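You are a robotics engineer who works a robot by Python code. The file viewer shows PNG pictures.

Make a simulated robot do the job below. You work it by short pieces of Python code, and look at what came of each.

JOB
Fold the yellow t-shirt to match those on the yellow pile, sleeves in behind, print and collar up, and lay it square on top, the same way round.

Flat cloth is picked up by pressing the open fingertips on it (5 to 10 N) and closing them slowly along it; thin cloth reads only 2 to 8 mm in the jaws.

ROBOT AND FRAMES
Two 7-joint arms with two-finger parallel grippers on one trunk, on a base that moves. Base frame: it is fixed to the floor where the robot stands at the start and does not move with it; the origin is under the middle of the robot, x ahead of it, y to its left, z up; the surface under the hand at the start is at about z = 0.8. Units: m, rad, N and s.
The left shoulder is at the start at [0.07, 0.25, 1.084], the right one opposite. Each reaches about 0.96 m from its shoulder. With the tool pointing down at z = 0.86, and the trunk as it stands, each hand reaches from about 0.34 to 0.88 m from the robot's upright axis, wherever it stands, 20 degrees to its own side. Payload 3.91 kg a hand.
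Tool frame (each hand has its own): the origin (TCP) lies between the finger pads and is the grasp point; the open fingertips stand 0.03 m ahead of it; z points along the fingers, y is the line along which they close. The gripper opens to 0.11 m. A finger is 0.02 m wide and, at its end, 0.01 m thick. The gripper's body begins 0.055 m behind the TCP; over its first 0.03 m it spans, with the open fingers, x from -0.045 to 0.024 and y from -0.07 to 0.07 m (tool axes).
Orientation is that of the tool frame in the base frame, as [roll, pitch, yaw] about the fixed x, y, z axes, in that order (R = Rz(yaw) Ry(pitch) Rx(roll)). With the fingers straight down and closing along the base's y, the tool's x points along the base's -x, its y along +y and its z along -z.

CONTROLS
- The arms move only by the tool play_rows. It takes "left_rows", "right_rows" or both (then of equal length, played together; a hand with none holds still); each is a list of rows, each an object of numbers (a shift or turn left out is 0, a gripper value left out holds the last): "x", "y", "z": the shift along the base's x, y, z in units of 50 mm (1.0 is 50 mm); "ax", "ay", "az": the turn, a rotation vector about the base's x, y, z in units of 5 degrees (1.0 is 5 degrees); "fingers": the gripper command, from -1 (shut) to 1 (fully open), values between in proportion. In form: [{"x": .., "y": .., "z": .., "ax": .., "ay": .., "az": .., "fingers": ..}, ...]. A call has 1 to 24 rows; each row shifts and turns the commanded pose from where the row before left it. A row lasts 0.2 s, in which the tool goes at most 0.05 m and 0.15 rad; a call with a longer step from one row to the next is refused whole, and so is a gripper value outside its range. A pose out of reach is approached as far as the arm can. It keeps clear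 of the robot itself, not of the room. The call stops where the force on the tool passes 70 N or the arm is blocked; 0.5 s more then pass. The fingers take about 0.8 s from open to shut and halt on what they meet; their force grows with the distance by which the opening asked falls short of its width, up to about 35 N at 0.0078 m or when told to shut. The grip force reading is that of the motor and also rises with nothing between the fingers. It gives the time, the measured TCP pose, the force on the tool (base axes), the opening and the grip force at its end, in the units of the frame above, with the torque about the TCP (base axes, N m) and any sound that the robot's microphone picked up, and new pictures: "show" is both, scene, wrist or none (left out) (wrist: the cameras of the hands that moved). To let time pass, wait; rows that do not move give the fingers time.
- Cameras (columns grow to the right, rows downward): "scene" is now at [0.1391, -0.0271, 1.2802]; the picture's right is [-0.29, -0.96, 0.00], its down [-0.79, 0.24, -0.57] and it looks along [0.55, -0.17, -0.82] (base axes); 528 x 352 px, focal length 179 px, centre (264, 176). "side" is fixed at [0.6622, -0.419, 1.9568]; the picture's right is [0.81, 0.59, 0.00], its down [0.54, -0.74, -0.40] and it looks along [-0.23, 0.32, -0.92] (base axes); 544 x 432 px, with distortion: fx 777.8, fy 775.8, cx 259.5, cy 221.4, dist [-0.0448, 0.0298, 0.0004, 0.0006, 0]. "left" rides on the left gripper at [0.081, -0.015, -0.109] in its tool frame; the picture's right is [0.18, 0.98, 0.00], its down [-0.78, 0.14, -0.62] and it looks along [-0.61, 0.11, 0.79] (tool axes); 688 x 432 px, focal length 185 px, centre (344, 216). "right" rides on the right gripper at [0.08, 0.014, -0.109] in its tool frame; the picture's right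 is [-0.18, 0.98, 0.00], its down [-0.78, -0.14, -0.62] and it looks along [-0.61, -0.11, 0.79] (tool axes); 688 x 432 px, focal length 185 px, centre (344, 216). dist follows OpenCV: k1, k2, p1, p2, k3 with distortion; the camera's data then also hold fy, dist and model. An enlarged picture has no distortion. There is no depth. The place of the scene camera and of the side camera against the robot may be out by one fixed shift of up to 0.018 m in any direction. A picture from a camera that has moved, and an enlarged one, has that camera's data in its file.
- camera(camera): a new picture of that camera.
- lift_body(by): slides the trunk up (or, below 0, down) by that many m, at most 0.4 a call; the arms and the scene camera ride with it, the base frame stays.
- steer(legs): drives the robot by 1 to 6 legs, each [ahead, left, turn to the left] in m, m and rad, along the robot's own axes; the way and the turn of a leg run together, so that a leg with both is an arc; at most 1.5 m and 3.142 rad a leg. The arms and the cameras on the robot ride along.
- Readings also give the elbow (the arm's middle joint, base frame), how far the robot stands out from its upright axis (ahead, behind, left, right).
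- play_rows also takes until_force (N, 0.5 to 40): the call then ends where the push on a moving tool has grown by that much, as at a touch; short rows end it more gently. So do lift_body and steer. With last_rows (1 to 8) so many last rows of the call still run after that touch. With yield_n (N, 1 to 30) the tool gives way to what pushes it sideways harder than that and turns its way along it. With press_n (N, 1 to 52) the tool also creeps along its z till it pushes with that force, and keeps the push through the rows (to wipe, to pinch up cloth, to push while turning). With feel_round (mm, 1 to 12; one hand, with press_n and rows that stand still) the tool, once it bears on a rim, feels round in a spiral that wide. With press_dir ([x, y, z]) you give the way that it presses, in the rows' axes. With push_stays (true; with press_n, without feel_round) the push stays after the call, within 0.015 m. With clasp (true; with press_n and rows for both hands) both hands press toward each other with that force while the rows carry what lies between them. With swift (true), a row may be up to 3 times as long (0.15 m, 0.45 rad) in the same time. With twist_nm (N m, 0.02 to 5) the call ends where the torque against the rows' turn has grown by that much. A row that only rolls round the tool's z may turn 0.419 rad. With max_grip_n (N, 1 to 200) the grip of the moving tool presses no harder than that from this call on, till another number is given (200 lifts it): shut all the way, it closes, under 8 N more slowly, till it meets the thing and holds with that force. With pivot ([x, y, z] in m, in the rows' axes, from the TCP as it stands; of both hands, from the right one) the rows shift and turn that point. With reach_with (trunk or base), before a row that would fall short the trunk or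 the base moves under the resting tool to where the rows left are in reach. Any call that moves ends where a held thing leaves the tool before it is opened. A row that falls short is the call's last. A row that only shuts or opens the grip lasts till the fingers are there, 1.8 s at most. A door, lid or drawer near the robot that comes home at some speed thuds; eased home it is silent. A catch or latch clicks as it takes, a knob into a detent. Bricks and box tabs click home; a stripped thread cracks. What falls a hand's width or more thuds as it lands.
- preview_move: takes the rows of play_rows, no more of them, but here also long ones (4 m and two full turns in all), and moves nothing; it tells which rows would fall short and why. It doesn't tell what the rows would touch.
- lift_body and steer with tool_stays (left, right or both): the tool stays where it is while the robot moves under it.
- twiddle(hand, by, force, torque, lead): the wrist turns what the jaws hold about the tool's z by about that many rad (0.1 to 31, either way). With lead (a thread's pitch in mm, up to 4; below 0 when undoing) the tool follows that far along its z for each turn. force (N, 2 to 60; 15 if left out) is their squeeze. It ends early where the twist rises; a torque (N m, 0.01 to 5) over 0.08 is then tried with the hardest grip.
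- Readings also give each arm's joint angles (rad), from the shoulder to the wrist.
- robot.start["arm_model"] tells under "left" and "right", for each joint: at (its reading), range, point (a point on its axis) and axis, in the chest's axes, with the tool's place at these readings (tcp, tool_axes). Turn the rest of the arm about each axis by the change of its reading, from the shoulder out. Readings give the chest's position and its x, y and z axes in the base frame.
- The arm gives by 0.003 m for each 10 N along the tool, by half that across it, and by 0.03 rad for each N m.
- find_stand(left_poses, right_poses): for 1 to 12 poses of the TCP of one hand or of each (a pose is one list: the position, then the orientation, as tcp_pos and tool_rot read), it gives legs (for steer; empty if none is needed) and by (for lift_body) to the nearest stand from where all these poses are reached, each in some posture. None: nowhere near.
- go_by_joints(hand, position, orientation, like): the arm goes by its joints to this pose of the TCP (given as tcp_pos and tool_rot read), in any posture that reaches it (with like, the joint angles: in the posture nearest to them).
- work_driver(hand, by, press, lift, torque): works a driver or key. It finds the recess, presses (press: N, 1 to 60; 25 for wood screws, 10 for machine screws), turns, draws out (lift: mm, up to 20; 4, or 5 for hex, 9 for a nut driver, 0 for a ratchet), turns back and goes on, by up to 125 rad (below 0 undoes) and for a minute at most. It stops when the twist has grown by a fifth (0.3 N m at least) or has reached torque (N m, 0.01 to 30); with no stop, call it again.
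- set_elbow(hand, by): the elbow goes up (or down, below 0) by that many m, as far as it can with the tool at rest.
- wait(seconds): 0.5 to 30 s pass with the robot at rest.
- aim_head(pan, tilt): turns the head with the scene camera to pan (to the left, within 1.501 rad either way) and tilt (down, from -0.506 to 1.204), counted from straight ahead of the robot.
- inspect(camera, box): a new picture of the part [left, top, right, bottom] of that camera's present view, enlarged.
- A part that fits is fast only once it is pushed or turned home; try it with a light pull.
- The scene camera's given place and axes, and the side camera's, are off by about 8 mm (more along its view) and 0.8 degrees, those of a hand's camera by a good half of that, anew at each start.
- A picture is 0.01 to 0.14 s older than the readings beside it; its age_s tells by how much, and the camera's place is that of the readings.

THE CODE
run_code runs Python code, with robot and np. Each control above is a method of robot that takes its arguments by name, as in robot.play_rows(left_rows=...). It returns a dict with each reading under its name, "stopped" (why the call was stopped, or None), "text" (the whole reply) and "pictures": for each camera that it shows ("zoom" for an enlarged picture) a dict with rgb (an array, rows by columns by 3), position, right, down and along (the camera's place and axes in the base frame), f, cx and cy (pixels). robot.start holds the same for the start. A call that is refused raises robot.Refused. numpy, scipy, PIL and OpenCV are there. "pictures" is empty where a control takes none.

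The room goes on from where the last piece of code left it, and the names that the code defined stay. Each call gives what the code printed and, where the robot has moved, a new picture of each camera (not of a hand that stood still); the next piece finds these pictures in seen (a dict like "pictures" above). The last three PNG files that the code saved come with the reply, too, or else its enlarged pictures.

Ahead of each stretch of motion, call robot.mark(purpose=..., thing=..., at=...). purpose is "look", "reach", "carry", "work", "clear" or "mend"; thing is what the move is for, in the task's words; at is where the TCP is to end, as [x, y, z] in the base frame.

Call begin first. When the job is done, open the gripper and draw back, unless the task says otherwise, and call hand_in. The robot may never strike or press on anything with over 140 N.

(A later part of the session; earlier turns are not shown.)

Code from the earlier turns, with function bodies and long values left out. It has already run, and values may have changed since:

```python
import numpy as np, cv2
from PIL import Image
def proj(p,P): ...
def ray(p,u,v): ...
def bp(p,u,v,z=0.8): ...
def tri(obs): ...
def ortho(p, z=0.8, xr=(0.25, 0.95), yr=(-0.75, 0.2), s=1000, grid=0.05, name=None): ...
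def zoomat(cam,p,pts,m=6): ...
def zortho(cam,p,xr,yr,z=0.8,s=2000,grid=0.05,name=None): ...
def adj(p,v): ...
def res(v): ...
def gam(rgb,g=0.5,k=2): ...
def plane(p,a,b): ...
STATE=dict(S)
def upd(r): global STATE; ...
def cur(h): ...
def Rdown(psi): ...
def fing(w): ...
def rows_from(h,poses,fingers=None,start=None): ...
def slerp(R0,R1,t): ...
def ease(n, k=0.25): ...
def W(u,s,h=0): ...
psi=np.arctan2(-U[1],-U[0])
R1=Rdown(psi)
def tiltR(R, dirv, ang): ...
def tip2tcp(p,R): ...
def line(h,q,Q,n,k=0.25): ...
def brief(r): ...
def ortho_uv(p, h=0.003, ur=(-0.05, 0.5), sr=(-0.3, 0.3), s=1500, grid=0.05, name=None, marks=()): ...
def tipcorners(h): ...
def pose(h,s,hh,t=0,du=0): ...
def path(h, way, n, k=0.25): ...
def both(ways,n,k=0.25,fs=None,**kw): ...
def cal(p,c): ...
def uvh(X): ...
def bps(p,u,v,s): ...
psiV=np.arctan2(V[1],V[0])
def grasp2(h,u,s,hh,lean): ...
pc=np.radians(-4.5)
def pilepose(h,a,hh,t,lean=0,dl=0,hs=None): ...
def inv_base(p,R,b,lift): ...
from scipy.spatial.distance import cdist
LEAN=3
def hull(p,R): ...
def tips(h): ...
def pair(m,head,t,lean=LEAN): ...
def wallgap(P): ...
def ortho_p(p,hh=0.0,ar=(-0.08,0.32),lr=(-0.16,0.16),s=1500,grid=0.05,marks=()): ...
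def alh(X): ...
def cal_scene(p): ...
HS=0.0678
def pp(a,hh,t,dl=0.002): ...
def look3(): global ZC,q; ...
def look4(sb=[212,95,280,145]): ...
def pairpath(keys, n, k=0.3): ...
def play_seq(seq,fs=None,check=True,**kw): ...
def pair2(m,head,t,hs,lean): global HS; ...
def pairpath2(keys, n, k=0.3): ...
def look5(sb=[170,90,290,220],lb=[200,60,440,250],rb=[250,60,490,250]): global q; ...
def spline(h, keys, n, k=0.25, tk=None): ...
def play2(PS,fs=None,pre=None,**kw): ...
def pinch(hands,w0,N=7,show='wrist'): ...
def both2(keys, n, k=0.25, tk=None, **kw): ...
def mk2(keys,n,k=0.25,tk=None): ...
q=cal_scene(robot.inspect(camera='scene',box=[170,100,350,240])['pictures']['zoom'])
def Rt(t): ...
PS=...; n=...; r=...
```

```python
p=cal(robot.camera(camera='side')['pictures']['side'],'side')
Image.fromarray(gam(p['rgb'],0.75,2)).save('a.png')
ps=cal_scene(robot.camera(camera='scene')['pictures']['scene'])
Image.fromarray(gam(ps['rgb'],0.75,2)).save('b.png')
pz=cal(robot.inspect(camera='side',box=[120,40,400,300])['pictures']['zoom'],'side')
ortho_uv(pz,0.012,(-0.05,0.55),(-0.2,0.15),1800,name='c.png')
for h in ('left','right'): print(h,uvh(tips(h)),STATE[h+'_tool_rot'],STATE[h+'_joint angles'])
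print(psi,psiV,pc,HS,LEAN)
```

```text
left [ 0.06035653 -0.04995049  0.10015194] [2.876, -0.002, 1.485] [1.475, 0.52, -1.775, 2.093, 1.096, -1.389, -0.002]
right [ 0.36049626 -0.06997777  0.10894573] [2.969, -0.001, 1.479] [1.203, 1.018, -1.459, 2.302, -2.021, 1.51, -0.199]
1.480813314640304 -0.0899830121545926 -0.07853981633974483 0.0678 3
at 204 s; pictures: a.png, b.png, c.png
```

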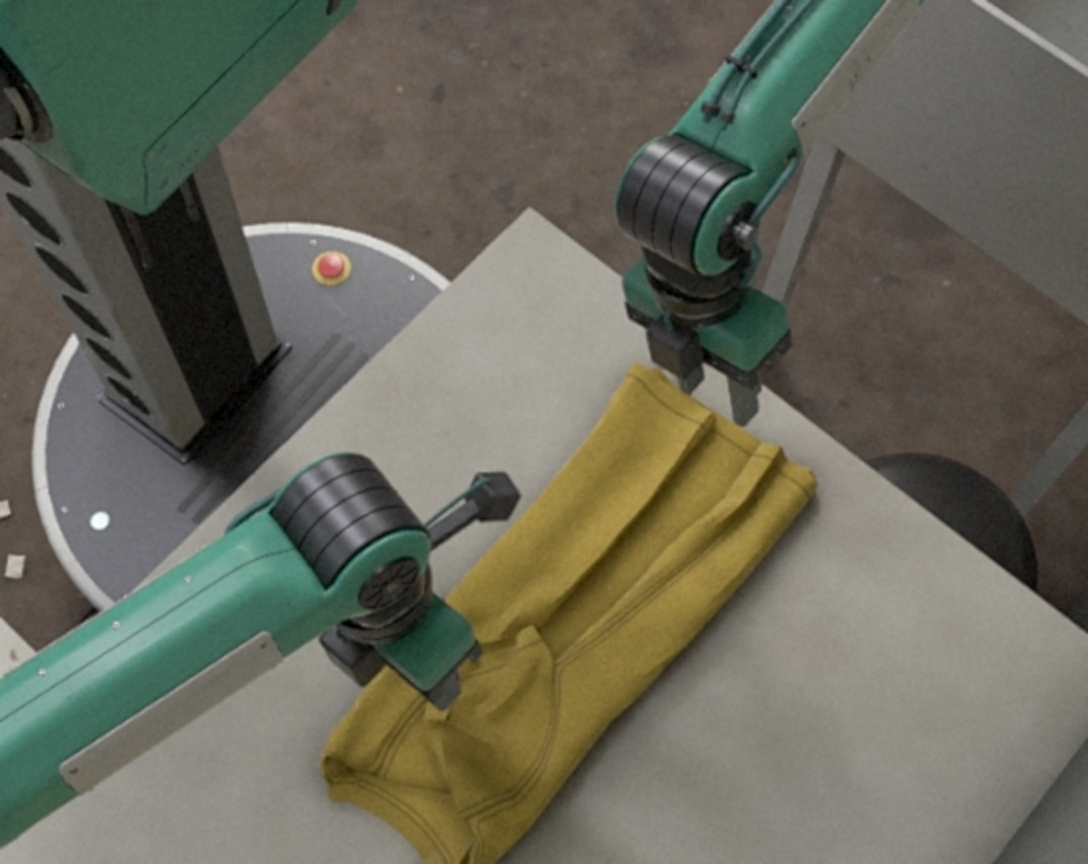

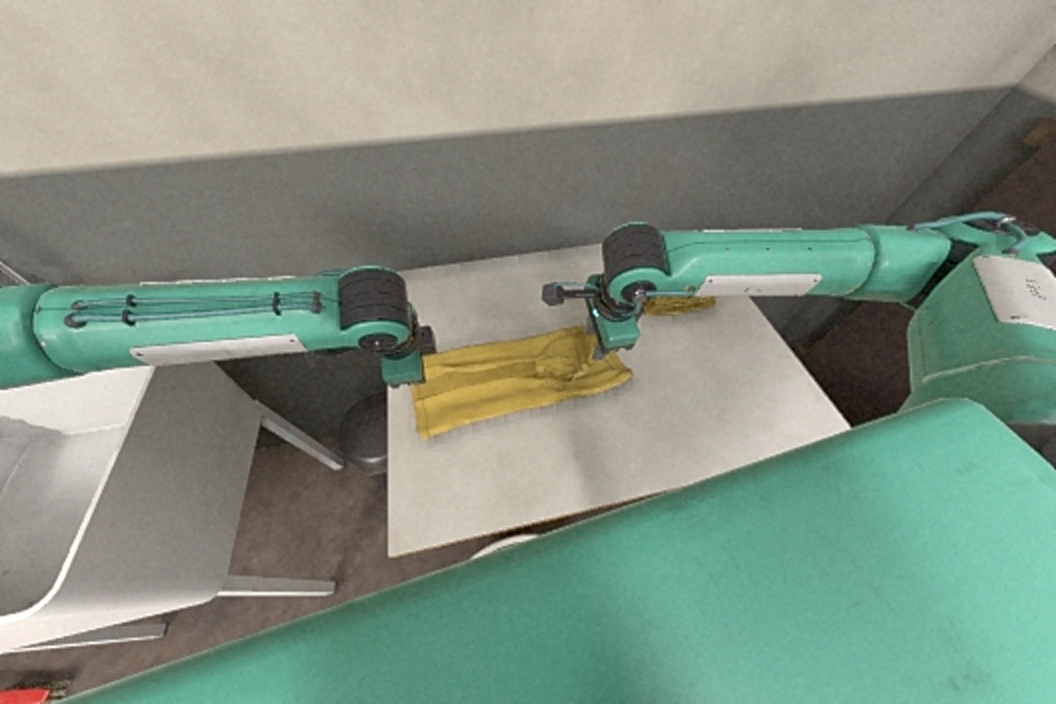

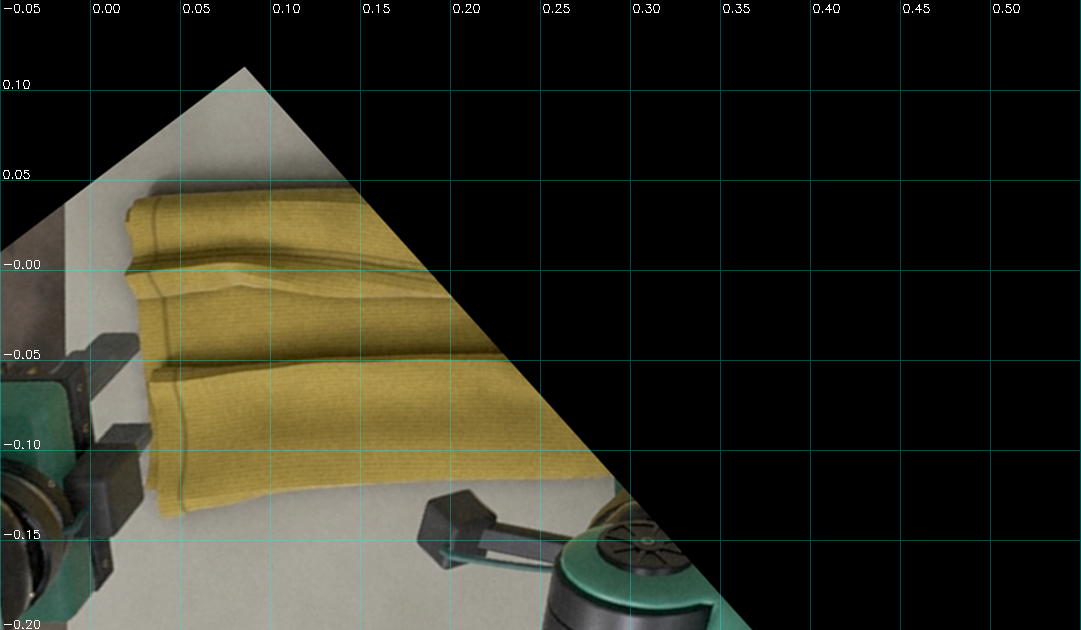

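```python
pz=cal(robot.inspect(camera='side',box=[130,160,440,432])['pictures']['zoom'],'side')
ortho_uv(pz,0.012,(-0.05,0.55),(-0.2,0.15),1800,name='a.png')
pz2=cal(robot.inspect(camera='side',box=[140,300,300,432])['pictures']['zoom'],'side')
Image.fromarray(gam(pz2['rgb'],0.7,1)).save('b.png')
q=cal_scene(robot.inspect(camera='scene',box=[190,120,370,240])['pictures']['zoom'])
Image.fromarray(gam(q['rgb'],0.7,2)).save('c.png')
print(q['rgb'].shape)
```

```text
(352, 528, 3)
at 204 s; pictures: a.png, b.png, c.png
```

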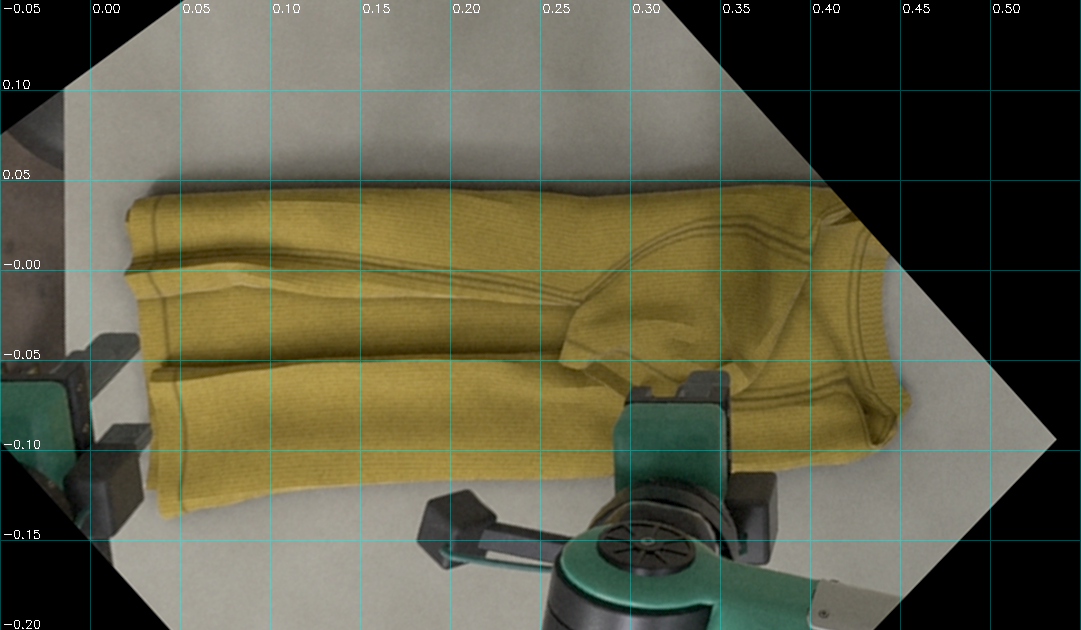

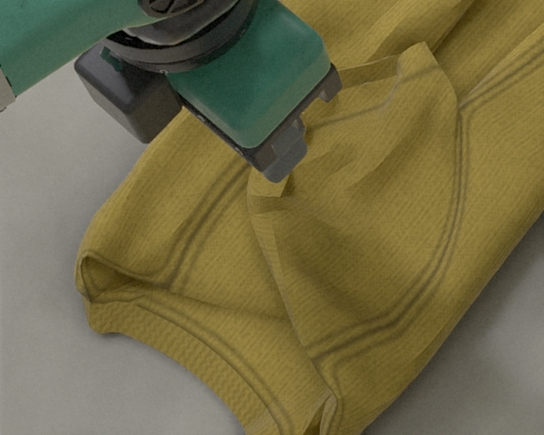

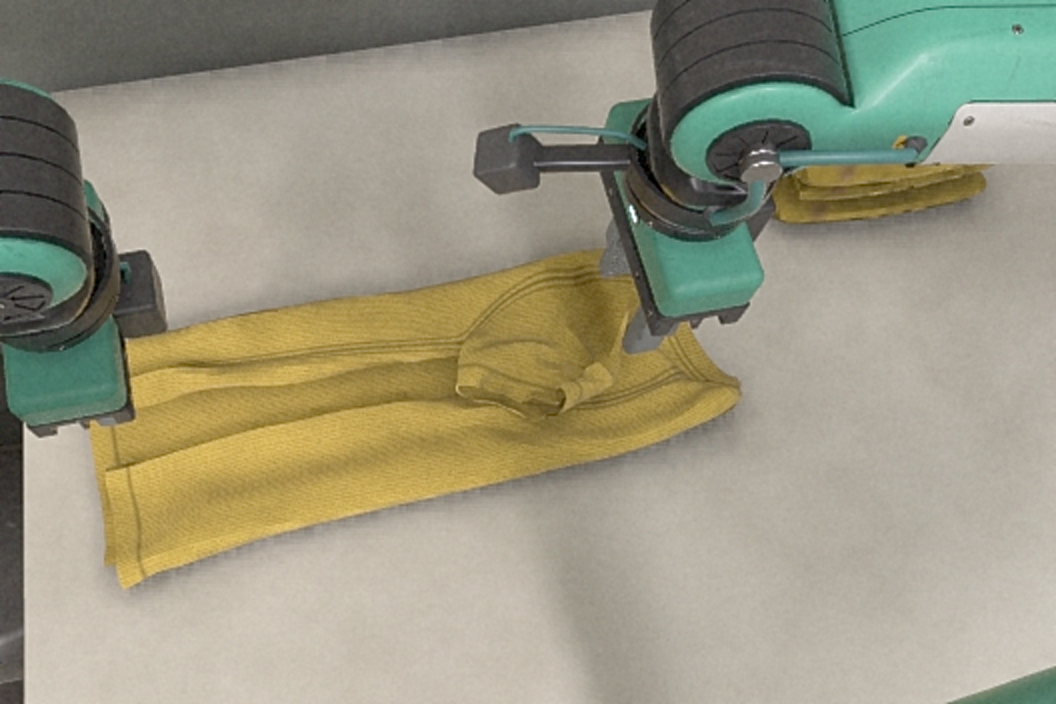

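```python
hd5=psi+np.radians(3)
m5=W(0.409,-0.029,0); hs5=0.060; ln5=5
def tipR(x): return (x[0]+0.03*x[1][:,2],x[1])
g=pair2(m5+[0,0,0.045],hd5,0,hs5,ln5)
for h in g: print(h,uvh(tipR(g[h])[0]))
print('gap',cdist(hull(*g['left']),hull(*g['right'])).min())
n=16
Lm=slerp(cur('left')[1],g['left'][1],0.7)
PS={'left':spline('left',[(W(0.25,-0.095,0.09),Lm),(W(0.40,-0.092,0.062),g['left'][1]),tipR(g['left'])],n),
    'right':spline('right',[(W(0.40,0.025,0.085),slerp(cur('right')[1],g['right'][1],0.85)),tipR(g['right'])],n,tk=[0,0.6,1])}
print('min gap',[round(cdist(hull(*a),hull(*b)).min(),3) for a,b in zip(PS['left'],PS['right'])])
rows={h+'_rows':rows_from(h,PS[h]) for h in PS}
print(robot.preview_move(**rows)['text'])
for h in PS: print(h,max(np.linalg.norm([r['x'],r['y'],r['z']]) for r in rows[h+'_rows']),max(np.linalg.norm([r['ax'],r['ay'],r['az']]) for r in rows[h+'_rows'])*np.radians(5))
# whole sequence, coarse
seq=[{h:PS[h][i] for h in PS} for i in (3,7,11,15)]
seq+=[pair2(m5,hd5,0,hs5,ln5)]
for u,hh,t in [(0.39,0.08,0),(0.33,0.14,0),(0.25,0.16,-5),(0.16,0.12,-25),(0.10,0.05,-40),(0.09,0.03,-40),(0.05,0.07,-30),(0.07,0.05,0),(0.07,0.0,0),(0.14,0.15,0),(0.24,0.285,0)]:
    seq.append(pair2(W(u,-0.038,hh),psi,t,hs5,ln5))
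rows2={h+'_rows':rows_from(h,[s[h] for s in seq]) for h in PS}
print(robot.preview_move(**rows2)['text'])
```

```text
left [ 0.41214016 -0.08891777  0.045     ]
right [0.40585984 0.03091777 0.045     ]
gap 0.03606856388540388
min gap [np.float64(0.137), np.float64(0.126), np.float64(0.116), np.float64(0.111), np.float64(0.097), np.float64(0.084), np.float64(0.067), np.float64(0.048), np.float64(0.037), np.float64(0.029), np.float64(0.026), np.float64(0.027), np.float64(0.03), np.float64(0.036), np.float64(0.038), np.float64(0.036)]
every row is in reach
left 0.6885412646531278 0.14496193210994496
right 0.36460198384445064 0.1652472015678935
every row is in reach
at 204 s; pictures: scene, side
```

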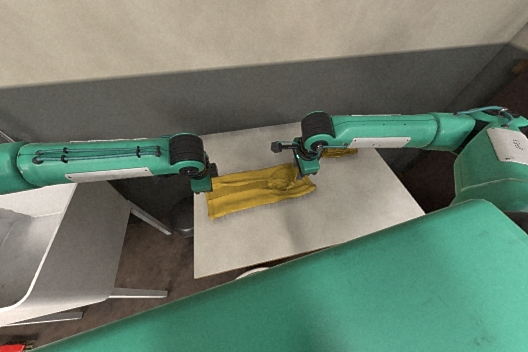

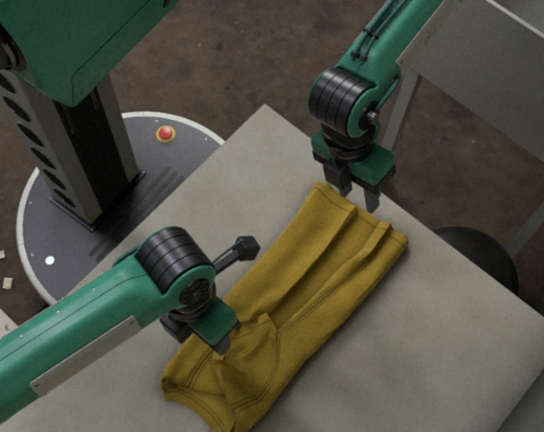

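```python
for h in ('left','right'): print(h,uvh(tips(h)))
n=18
PS={'left':spline('left',[(W(0.25,-0.10,0.09),Lm),(W(0.40,-0.095,0.062),g['left'][1]),tipR(g['left'])],n),
    'right':spline('right',[(W(0.40,0.027,0.085),slerp(cur('right')[1],g['right'][1],0.8)),tipR(g['right'])],n,tk=[0,0.6,1])}
rows={h+'_rows':rows_from(h,PS[h]) for h in PS}
for h in PS: print(h,max(np.linalg.norm([r['x'],r['y'],r['z']]) for r in rows[h+'_rows']),max(np.linalg.norm([r['ax'],r['ay'],r['az']]) for r in rows[h+'_rows'])*np.radians(5))
robot.mark(purpose='reach',thing='both shoulders of the yellow t-shirt',at=[float(x) for x in tip2tcp(m5,g['left'][1])])
r=play2(PS,fs={h:[fing(0.046)]*n for h in PS},show='none')
if r:
    c,b=look5(sb=[250,130,370,220],lb=[220,90,480,300],rb=[210,90,470,300])
    L=robot.camera(camera='left')['pictures']['left']; Rr=robot.camera(camera='right')['pictures']['right']
    mk=[x for h in ('left','right') for x in tipcorners(h)]
    A=ortho_uv(L,0.001,(0.30,0.52),(-0.15,0.09),2200,marks=mk); B=ortho_uv(Rr,0.012,(0.30,0.52),(-0.15,0.09),2200,marks=mk)
    Image.fromarray(np.hstack([A,B])).save('a.png')
```

```text
left [ 0.06035653 -0.04995049  0.10015194]
right [ 0.36049626 -0.06997777  0.10894573]
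left 0.6124494859088638 0.12922745025094426
right 0.32060209982349674 0.13860387176158895
min gap 0.026
wall gap 0.169
stopped None t 208.3
left [0.4257, -0.2869, 0.8745] [3.141, 0.085, 3.104] F [-0.2, 0.0, -0.2] w 0.046 0.0 q [1.145, -0.365, -1.58, 1.257, 1.058, -1.585, 1.587] elb [0.4081, 0.0871, 1.07]
right [0.5518, -0.2926, 0.8743] [3.14, 0.091, -0.031] F [-0.1, 0.0, -0.3] w 0.0464 0.0 q [1.093, 0.901, -1.337, 1.775, -1.822, 1.546, 0.874] elb [0.3071, -0.5531, 1.104]
chest [0.0083, -0.0027, 1.2208] [0.0041, -0.0009, -0.001]
at 208 s; pictures: scene, right, left, side, b.png, c.png, a.png
```

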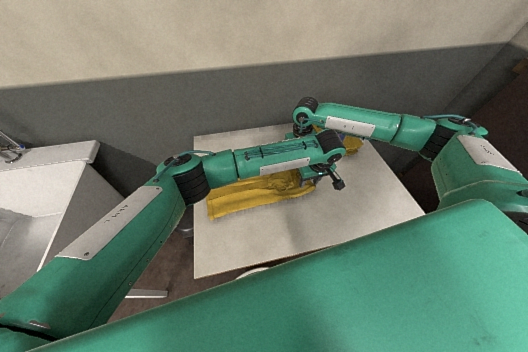

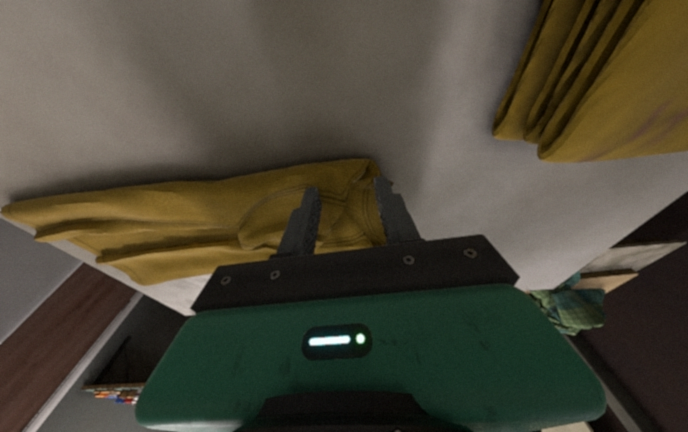

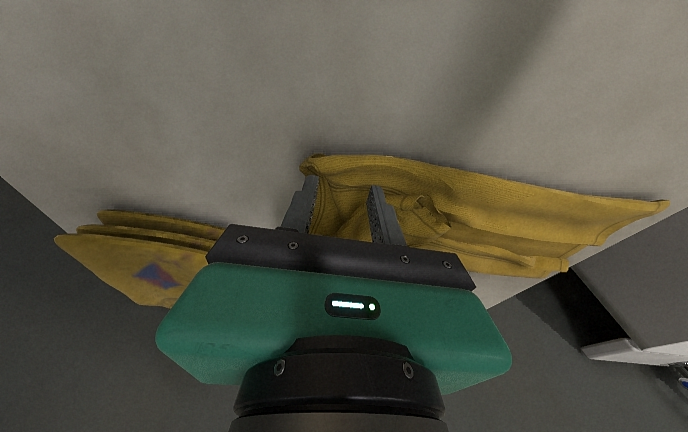

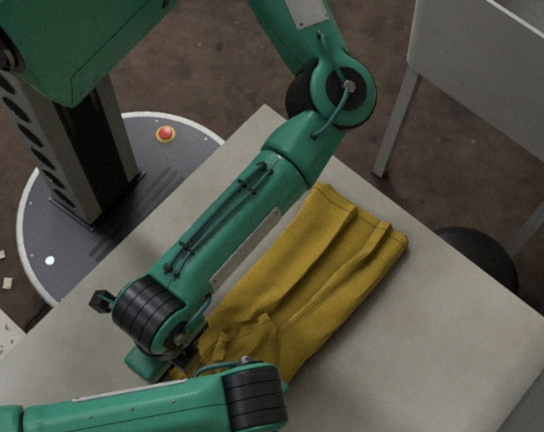

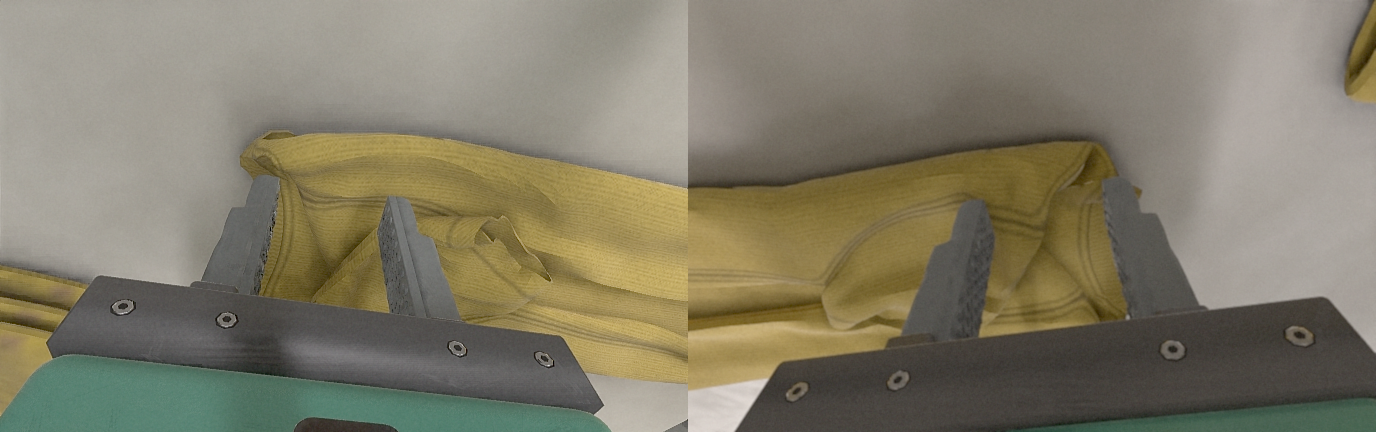

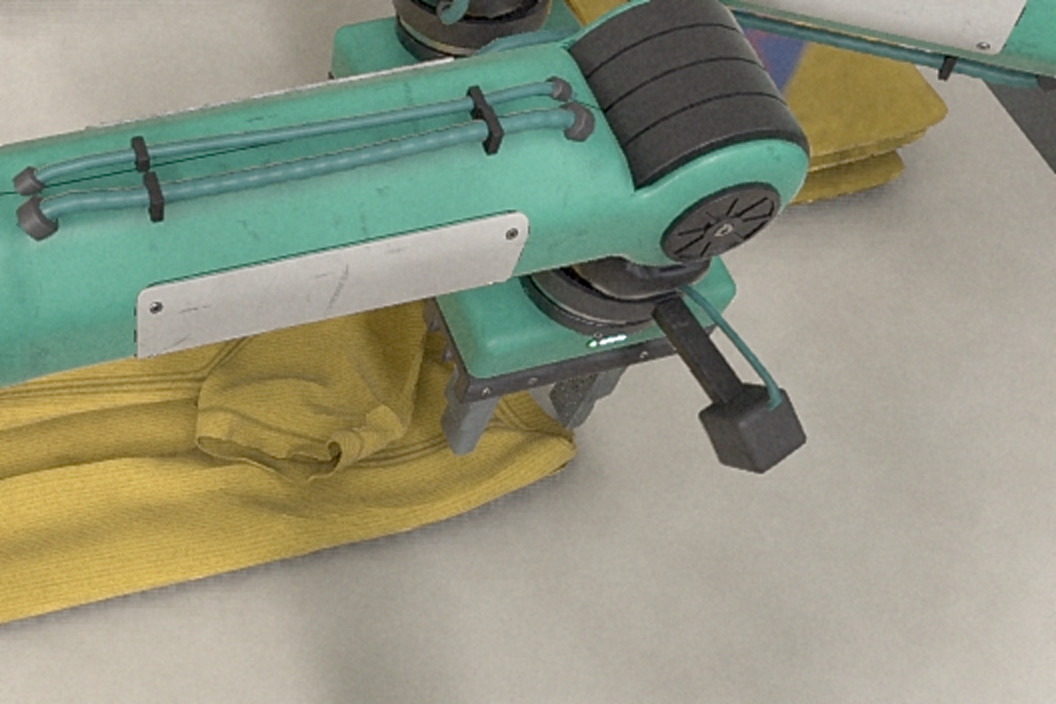

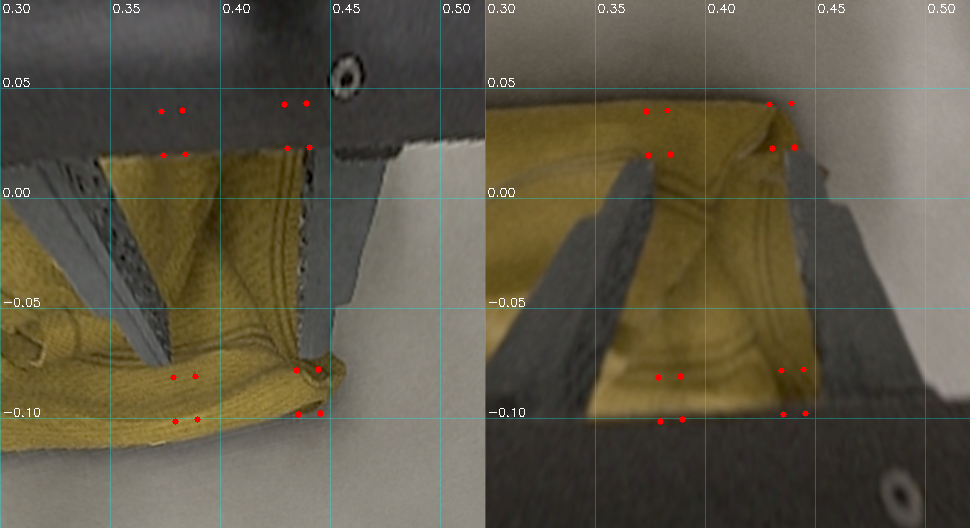

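```python
m5=W(0.406,-0.029,0); hs5=0.058
seq=pairpath2([(W(0.409,-0.029,0.045),hd5,0,0.060,5),(m5+[0,0,0.03],hd5,0,hs5,5),(m5+[0,0,0.009],hd5,0,hs5,5)],5)
r=play_seq(seq,show='none')
r=pinch(['left','right'],0.046,N=7,show='none')
for h in ('left','right'): print(h,uvh(tips(h)))
c,b=look5(sb=[190,130,370,250],lb=[220,90,480,300],rb=[210,90,470,300])
pz=cal(robot.inspect(camera='side',box=[130,160,440,432])['pictures']['zoom'],'side')
_=ortho_uv(pz,0.012,(-0.05,0.55),(-0.2,0.15),1800,name='a.png')
```

```text
stopped None t 209.8
left [0.429, -0.2843, 0.8387] [3.141, 0.085, 3.102] F [0.0, 0.0, 0.4] w 0.046 0.1 q [1.096, -0.36, -1.614, 1.211, 1.023, -1.532, 1.56] elb [0.3999, 0.0879, 1.0531]
right [0.5494, -0.2884, 0.8399] [3.14, 0.091, -0.04] F [0.0, 0.0, 0.1] w 0.0464 0.1 q [1.045, 0.881, -1.356, 1.742, -1.864, 1.492, 0.878] elb [0.3061, -0.548, 1.09]
chest [0.0081, -0.0026, 1.2209] [0.0041, -0.0009, -0.001]
pressed [([0.4291, -0.284, 0.8347], [0.1, -0.4, 6.2]), ([0.5491, -0.2881, 0.8343], [-1.0, -0.6, 7.0])]
stopped None t 217.9
left [0.429, -0.284, 0.8345] [-3.134, 0.094, 3.101] F [-0.1, -0.2, 7.0] w 0.0084 5.9 q [1.087, -0.358, -1.62, 1.21, 1.007, -1.52, 1.559] elb [0.3991, 0.0889, 1.05]
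right [0.5493, -0.2875, 0.8344] [-3.138, 0.084, -0.045] F [-0.2, 1.6, 6.7] w 0.0084 5.2 q [1.033, 0.88, -1.356, 1.737, -1.874, 1.475, 0.88] elb [0.3052, -0.5469, 1.0871]
chest [0.007, -0.0018, 1.2211] [0.0041, -0.0009, -0.001]
left [ 0.40926745 -0.08639044  0.0046333 ]
right [0.40185997 0.02839447 0.00450597]
at 218 s; pictures: scene, right, left, side, b.png, c.png, a.png
```

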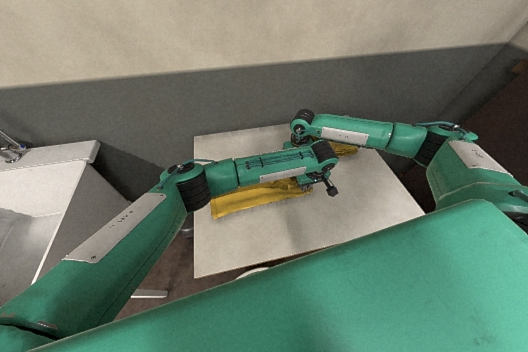

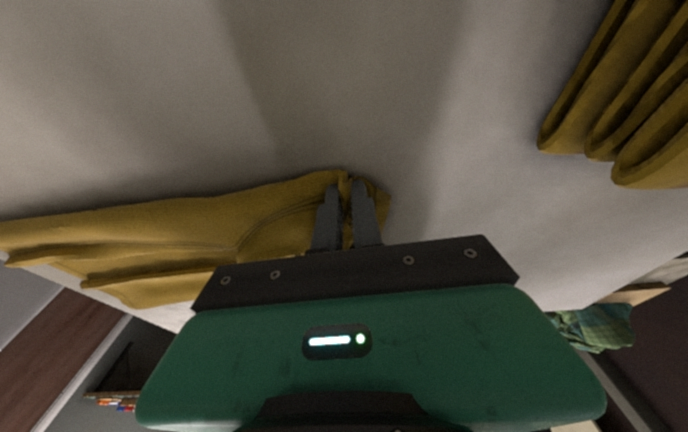

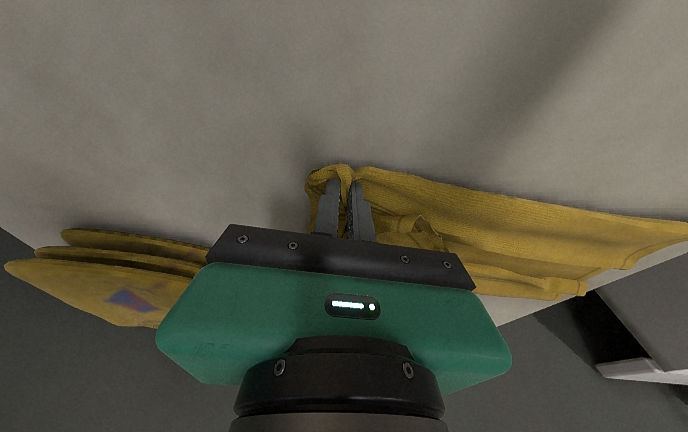

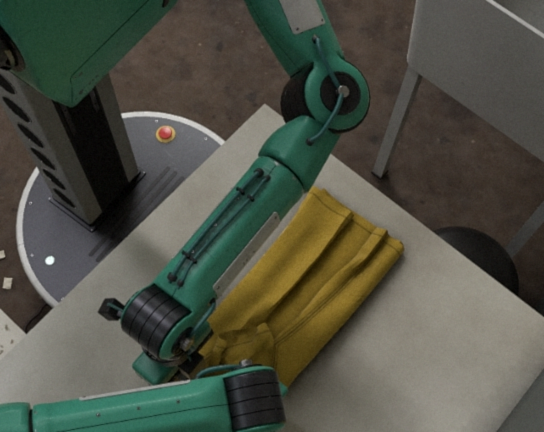

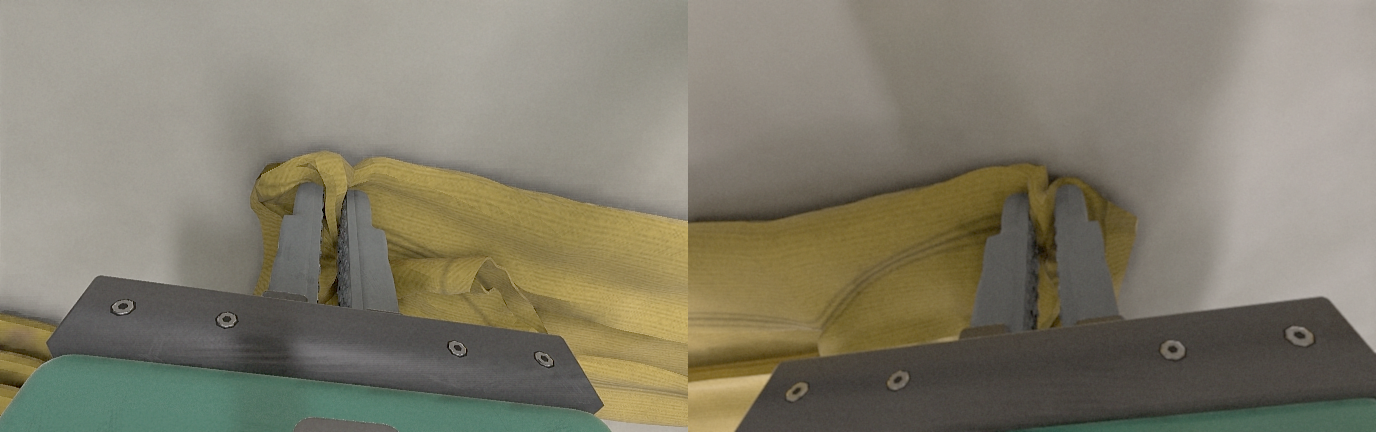

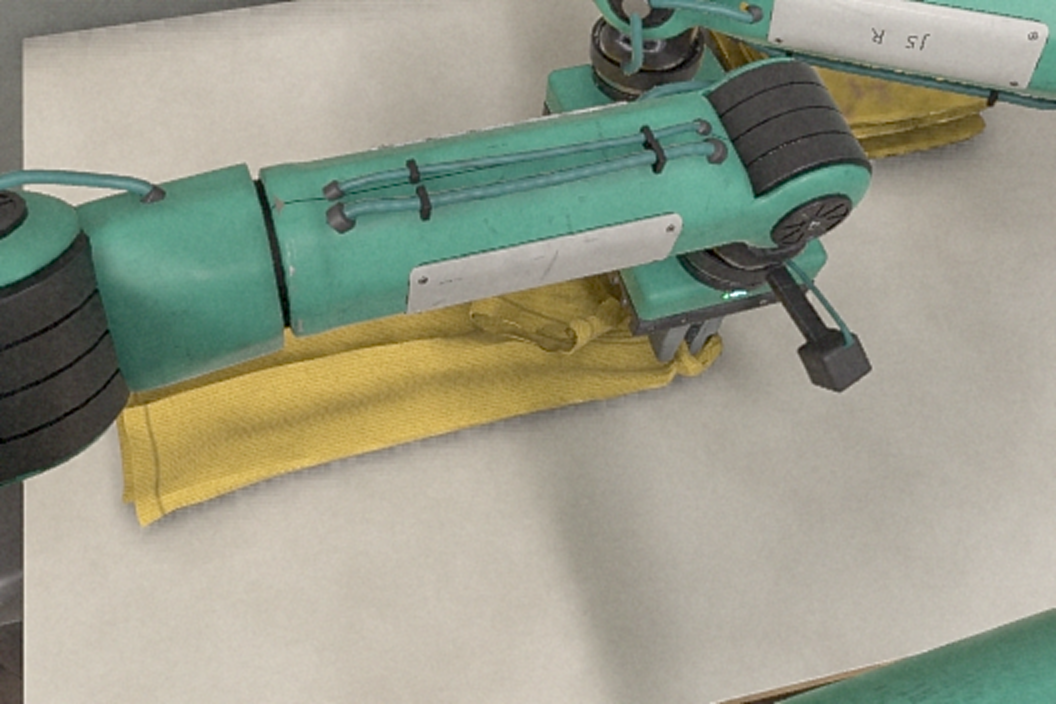

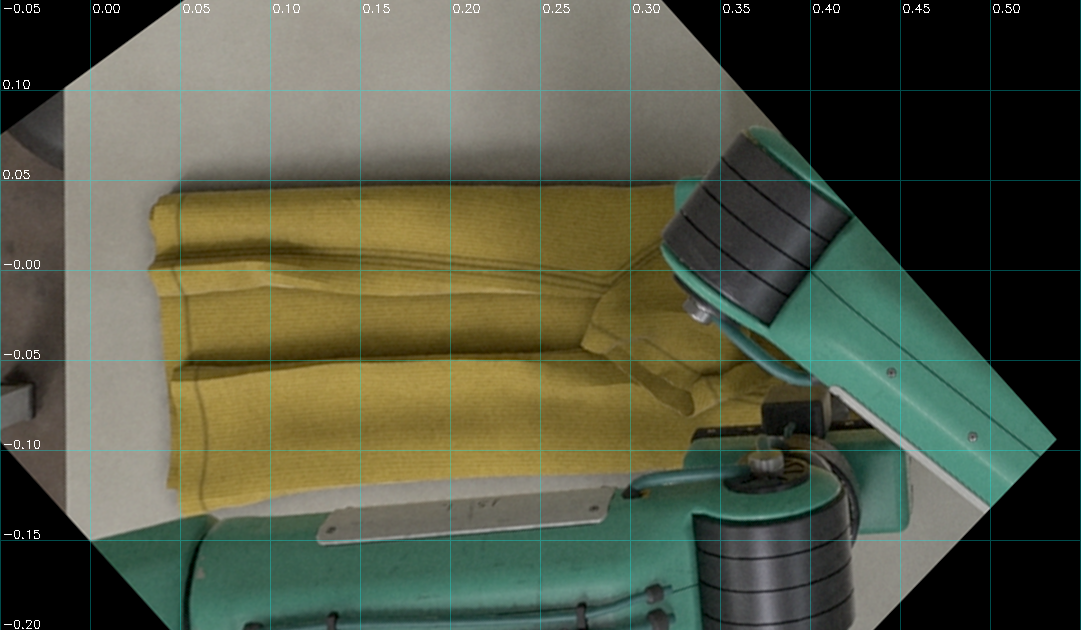

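```python
hd6=psi+np.radians(2.5)
robot.mark(purpose='work',thing='yellow t-shirt: fold the collar half over the hem',at=[float(x) for x in W(0.075,-0.039,0.055)])
m0=(tips('left')+tips('right'))/2
keys=[(m0,hd5,0,0.0576,5),(W(0.400,-0.029,0.04),hd5,0,0.058,5),(W(0.365,-0.030,0.098),hd5,0,0.058,5),(W(0.31,-0.032,0.14),hd5,-3,0.058,5),(W(0.25,-0.034,0.152),hd6,-10,0.058,5),(W(0.195,-0.036,0.137),hd6,-20,0.058,5)]
seq=pairpath2(keys,20,0.25)
r=play_seq(seq,show='none')
for h in ('left','right'): print(h,uvh(tips(h)))
c,b=look5(sb=[180,130,340,240],lb=[150,20,560,290],rb=[130,20,540,290])
pz=cal(robot.inspect(camera='side',box=[130,160,440,432])['pictures']['zoom'],'side')
_=ortho_uv(pz,0.012,(-0.05,0.55),(-0.2,0.15),1800,name='a.png')
```

```text
stopped None t 222.7
left [0.4421, -0.0616, 0.962] [-2.803, 0.078, 3.127] F [0.0, -0.7, -0.5] w 0.0042 32.4 q [1.089, 0.333, -1.307, 2.049, 1.114, -1.511, 1.569] elb [0.419, 0.3601, 1.0472]
right [0.5618, -0.068, 0.9617] [2.791, 0.088, -0.077] F [-1.1, -1.0, -0.9] w 0.0049 33.8 q [1.548, 0.293, -1.744, 1.592, -1.588, 1.754, 1.36] elb [0.4601, -0.3492, 1.208]
chest [0.0086, -0.0005, 1.2204] [0.0041, -0.0009, -0.001]
left [ 0.19627198 -0.09320306  0.13378934]
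right [0.19245414 0.02129636 0.13363394]
at 223 s; pictures: scene, right, left, side, b.png, c.png, a.png
```

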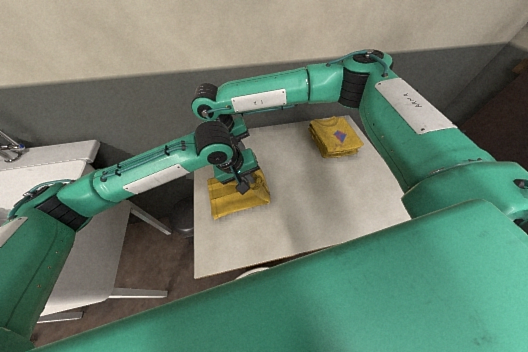

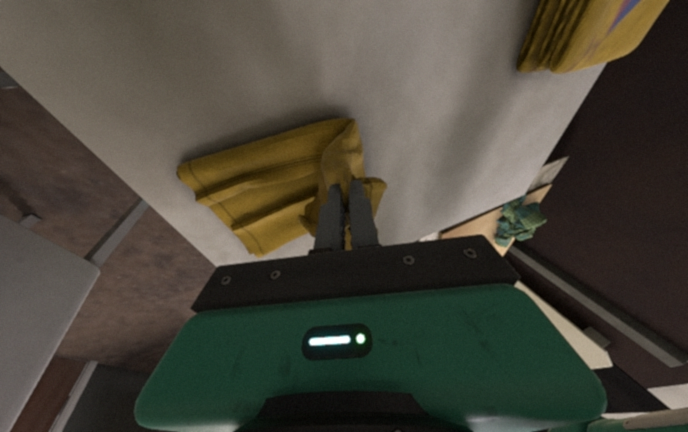

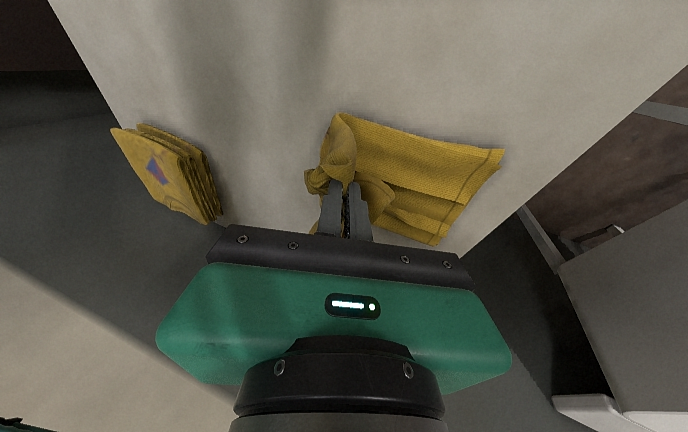

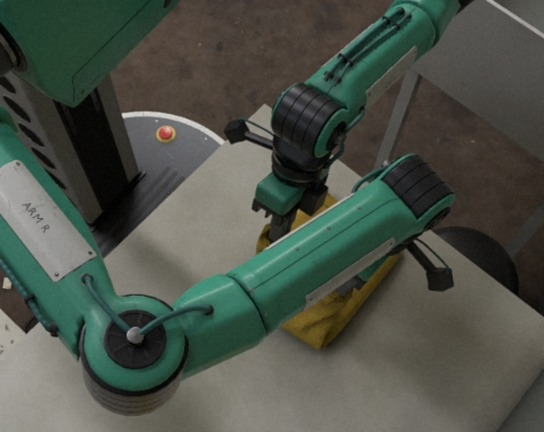

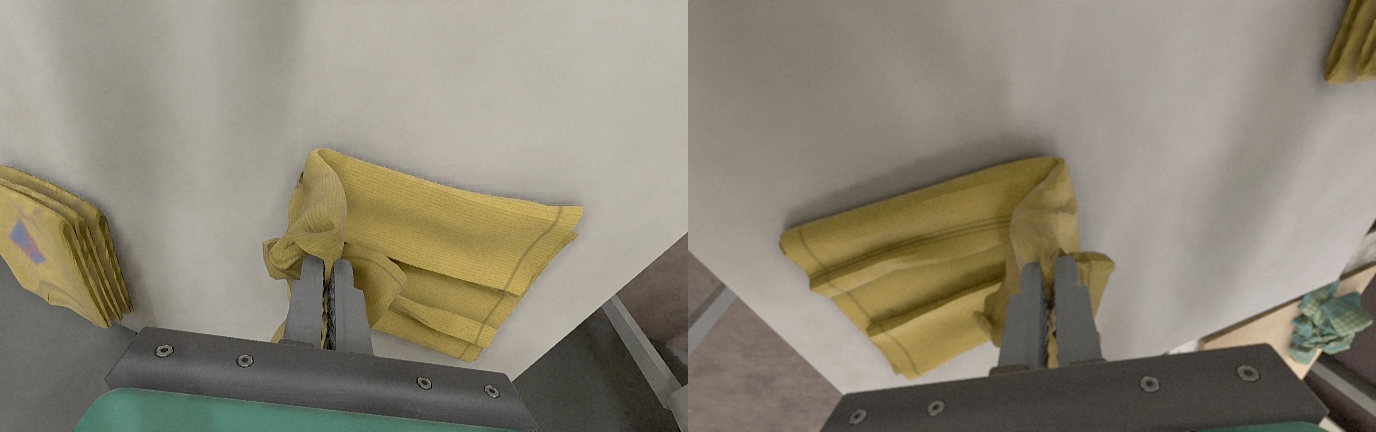

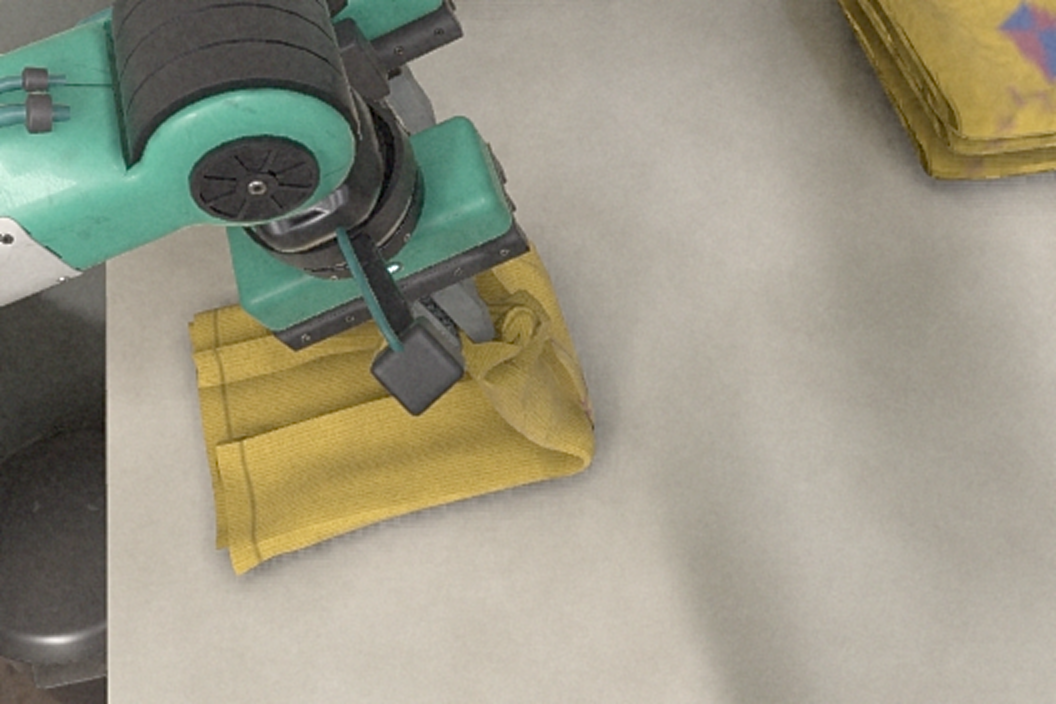

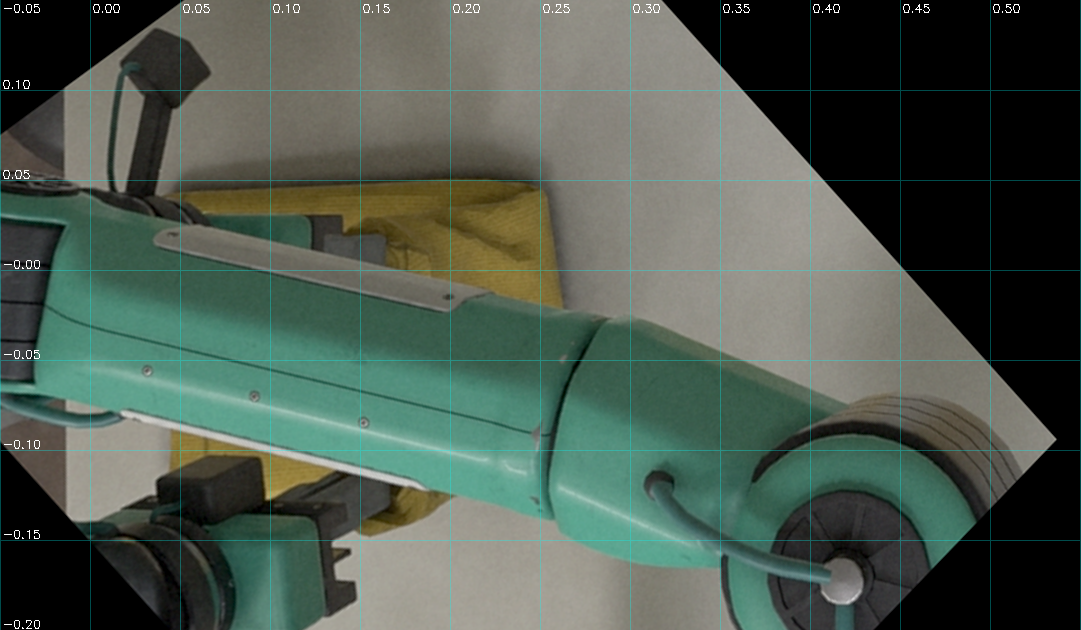

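```python
A=ortho_uv(c,-0.003,(-0.02,0.32),(-0.17,0.09),1800); B=ortho_uv(b,0.008,(-0.02,0.32),(-0.17,0.09),1800); C=ortho_uv(q,0.008,(-0.02,0.32),(-0.17,0.09),1800)
Image.fromarray(np.hstack([A,B,C])).save('a.png')
c2=robot.inspect(camera='left',box=[280,95,430,245])['pictures']['zoom']; b2=robot.inspect(camera='right',box=[270,105,420,255])['pictures']['zoom']
Image.fromarray(gam(np.hstack([c2['rgb'],b2['rgb']]),0.6,1)).save('b.png')
q2=cal_scene(robot.inspect(camera='scene',box=[290,105,380,165])['pictures']['zoom'])
Image.fromarray(np.hstack([ortho_p(q2,0.008),cv2.resize(gam(q2['rgb'],0.7,1),(900,600))])).save('c.png')
```

```text
at 223 s; pictures: a.png, b.png, c.png
```

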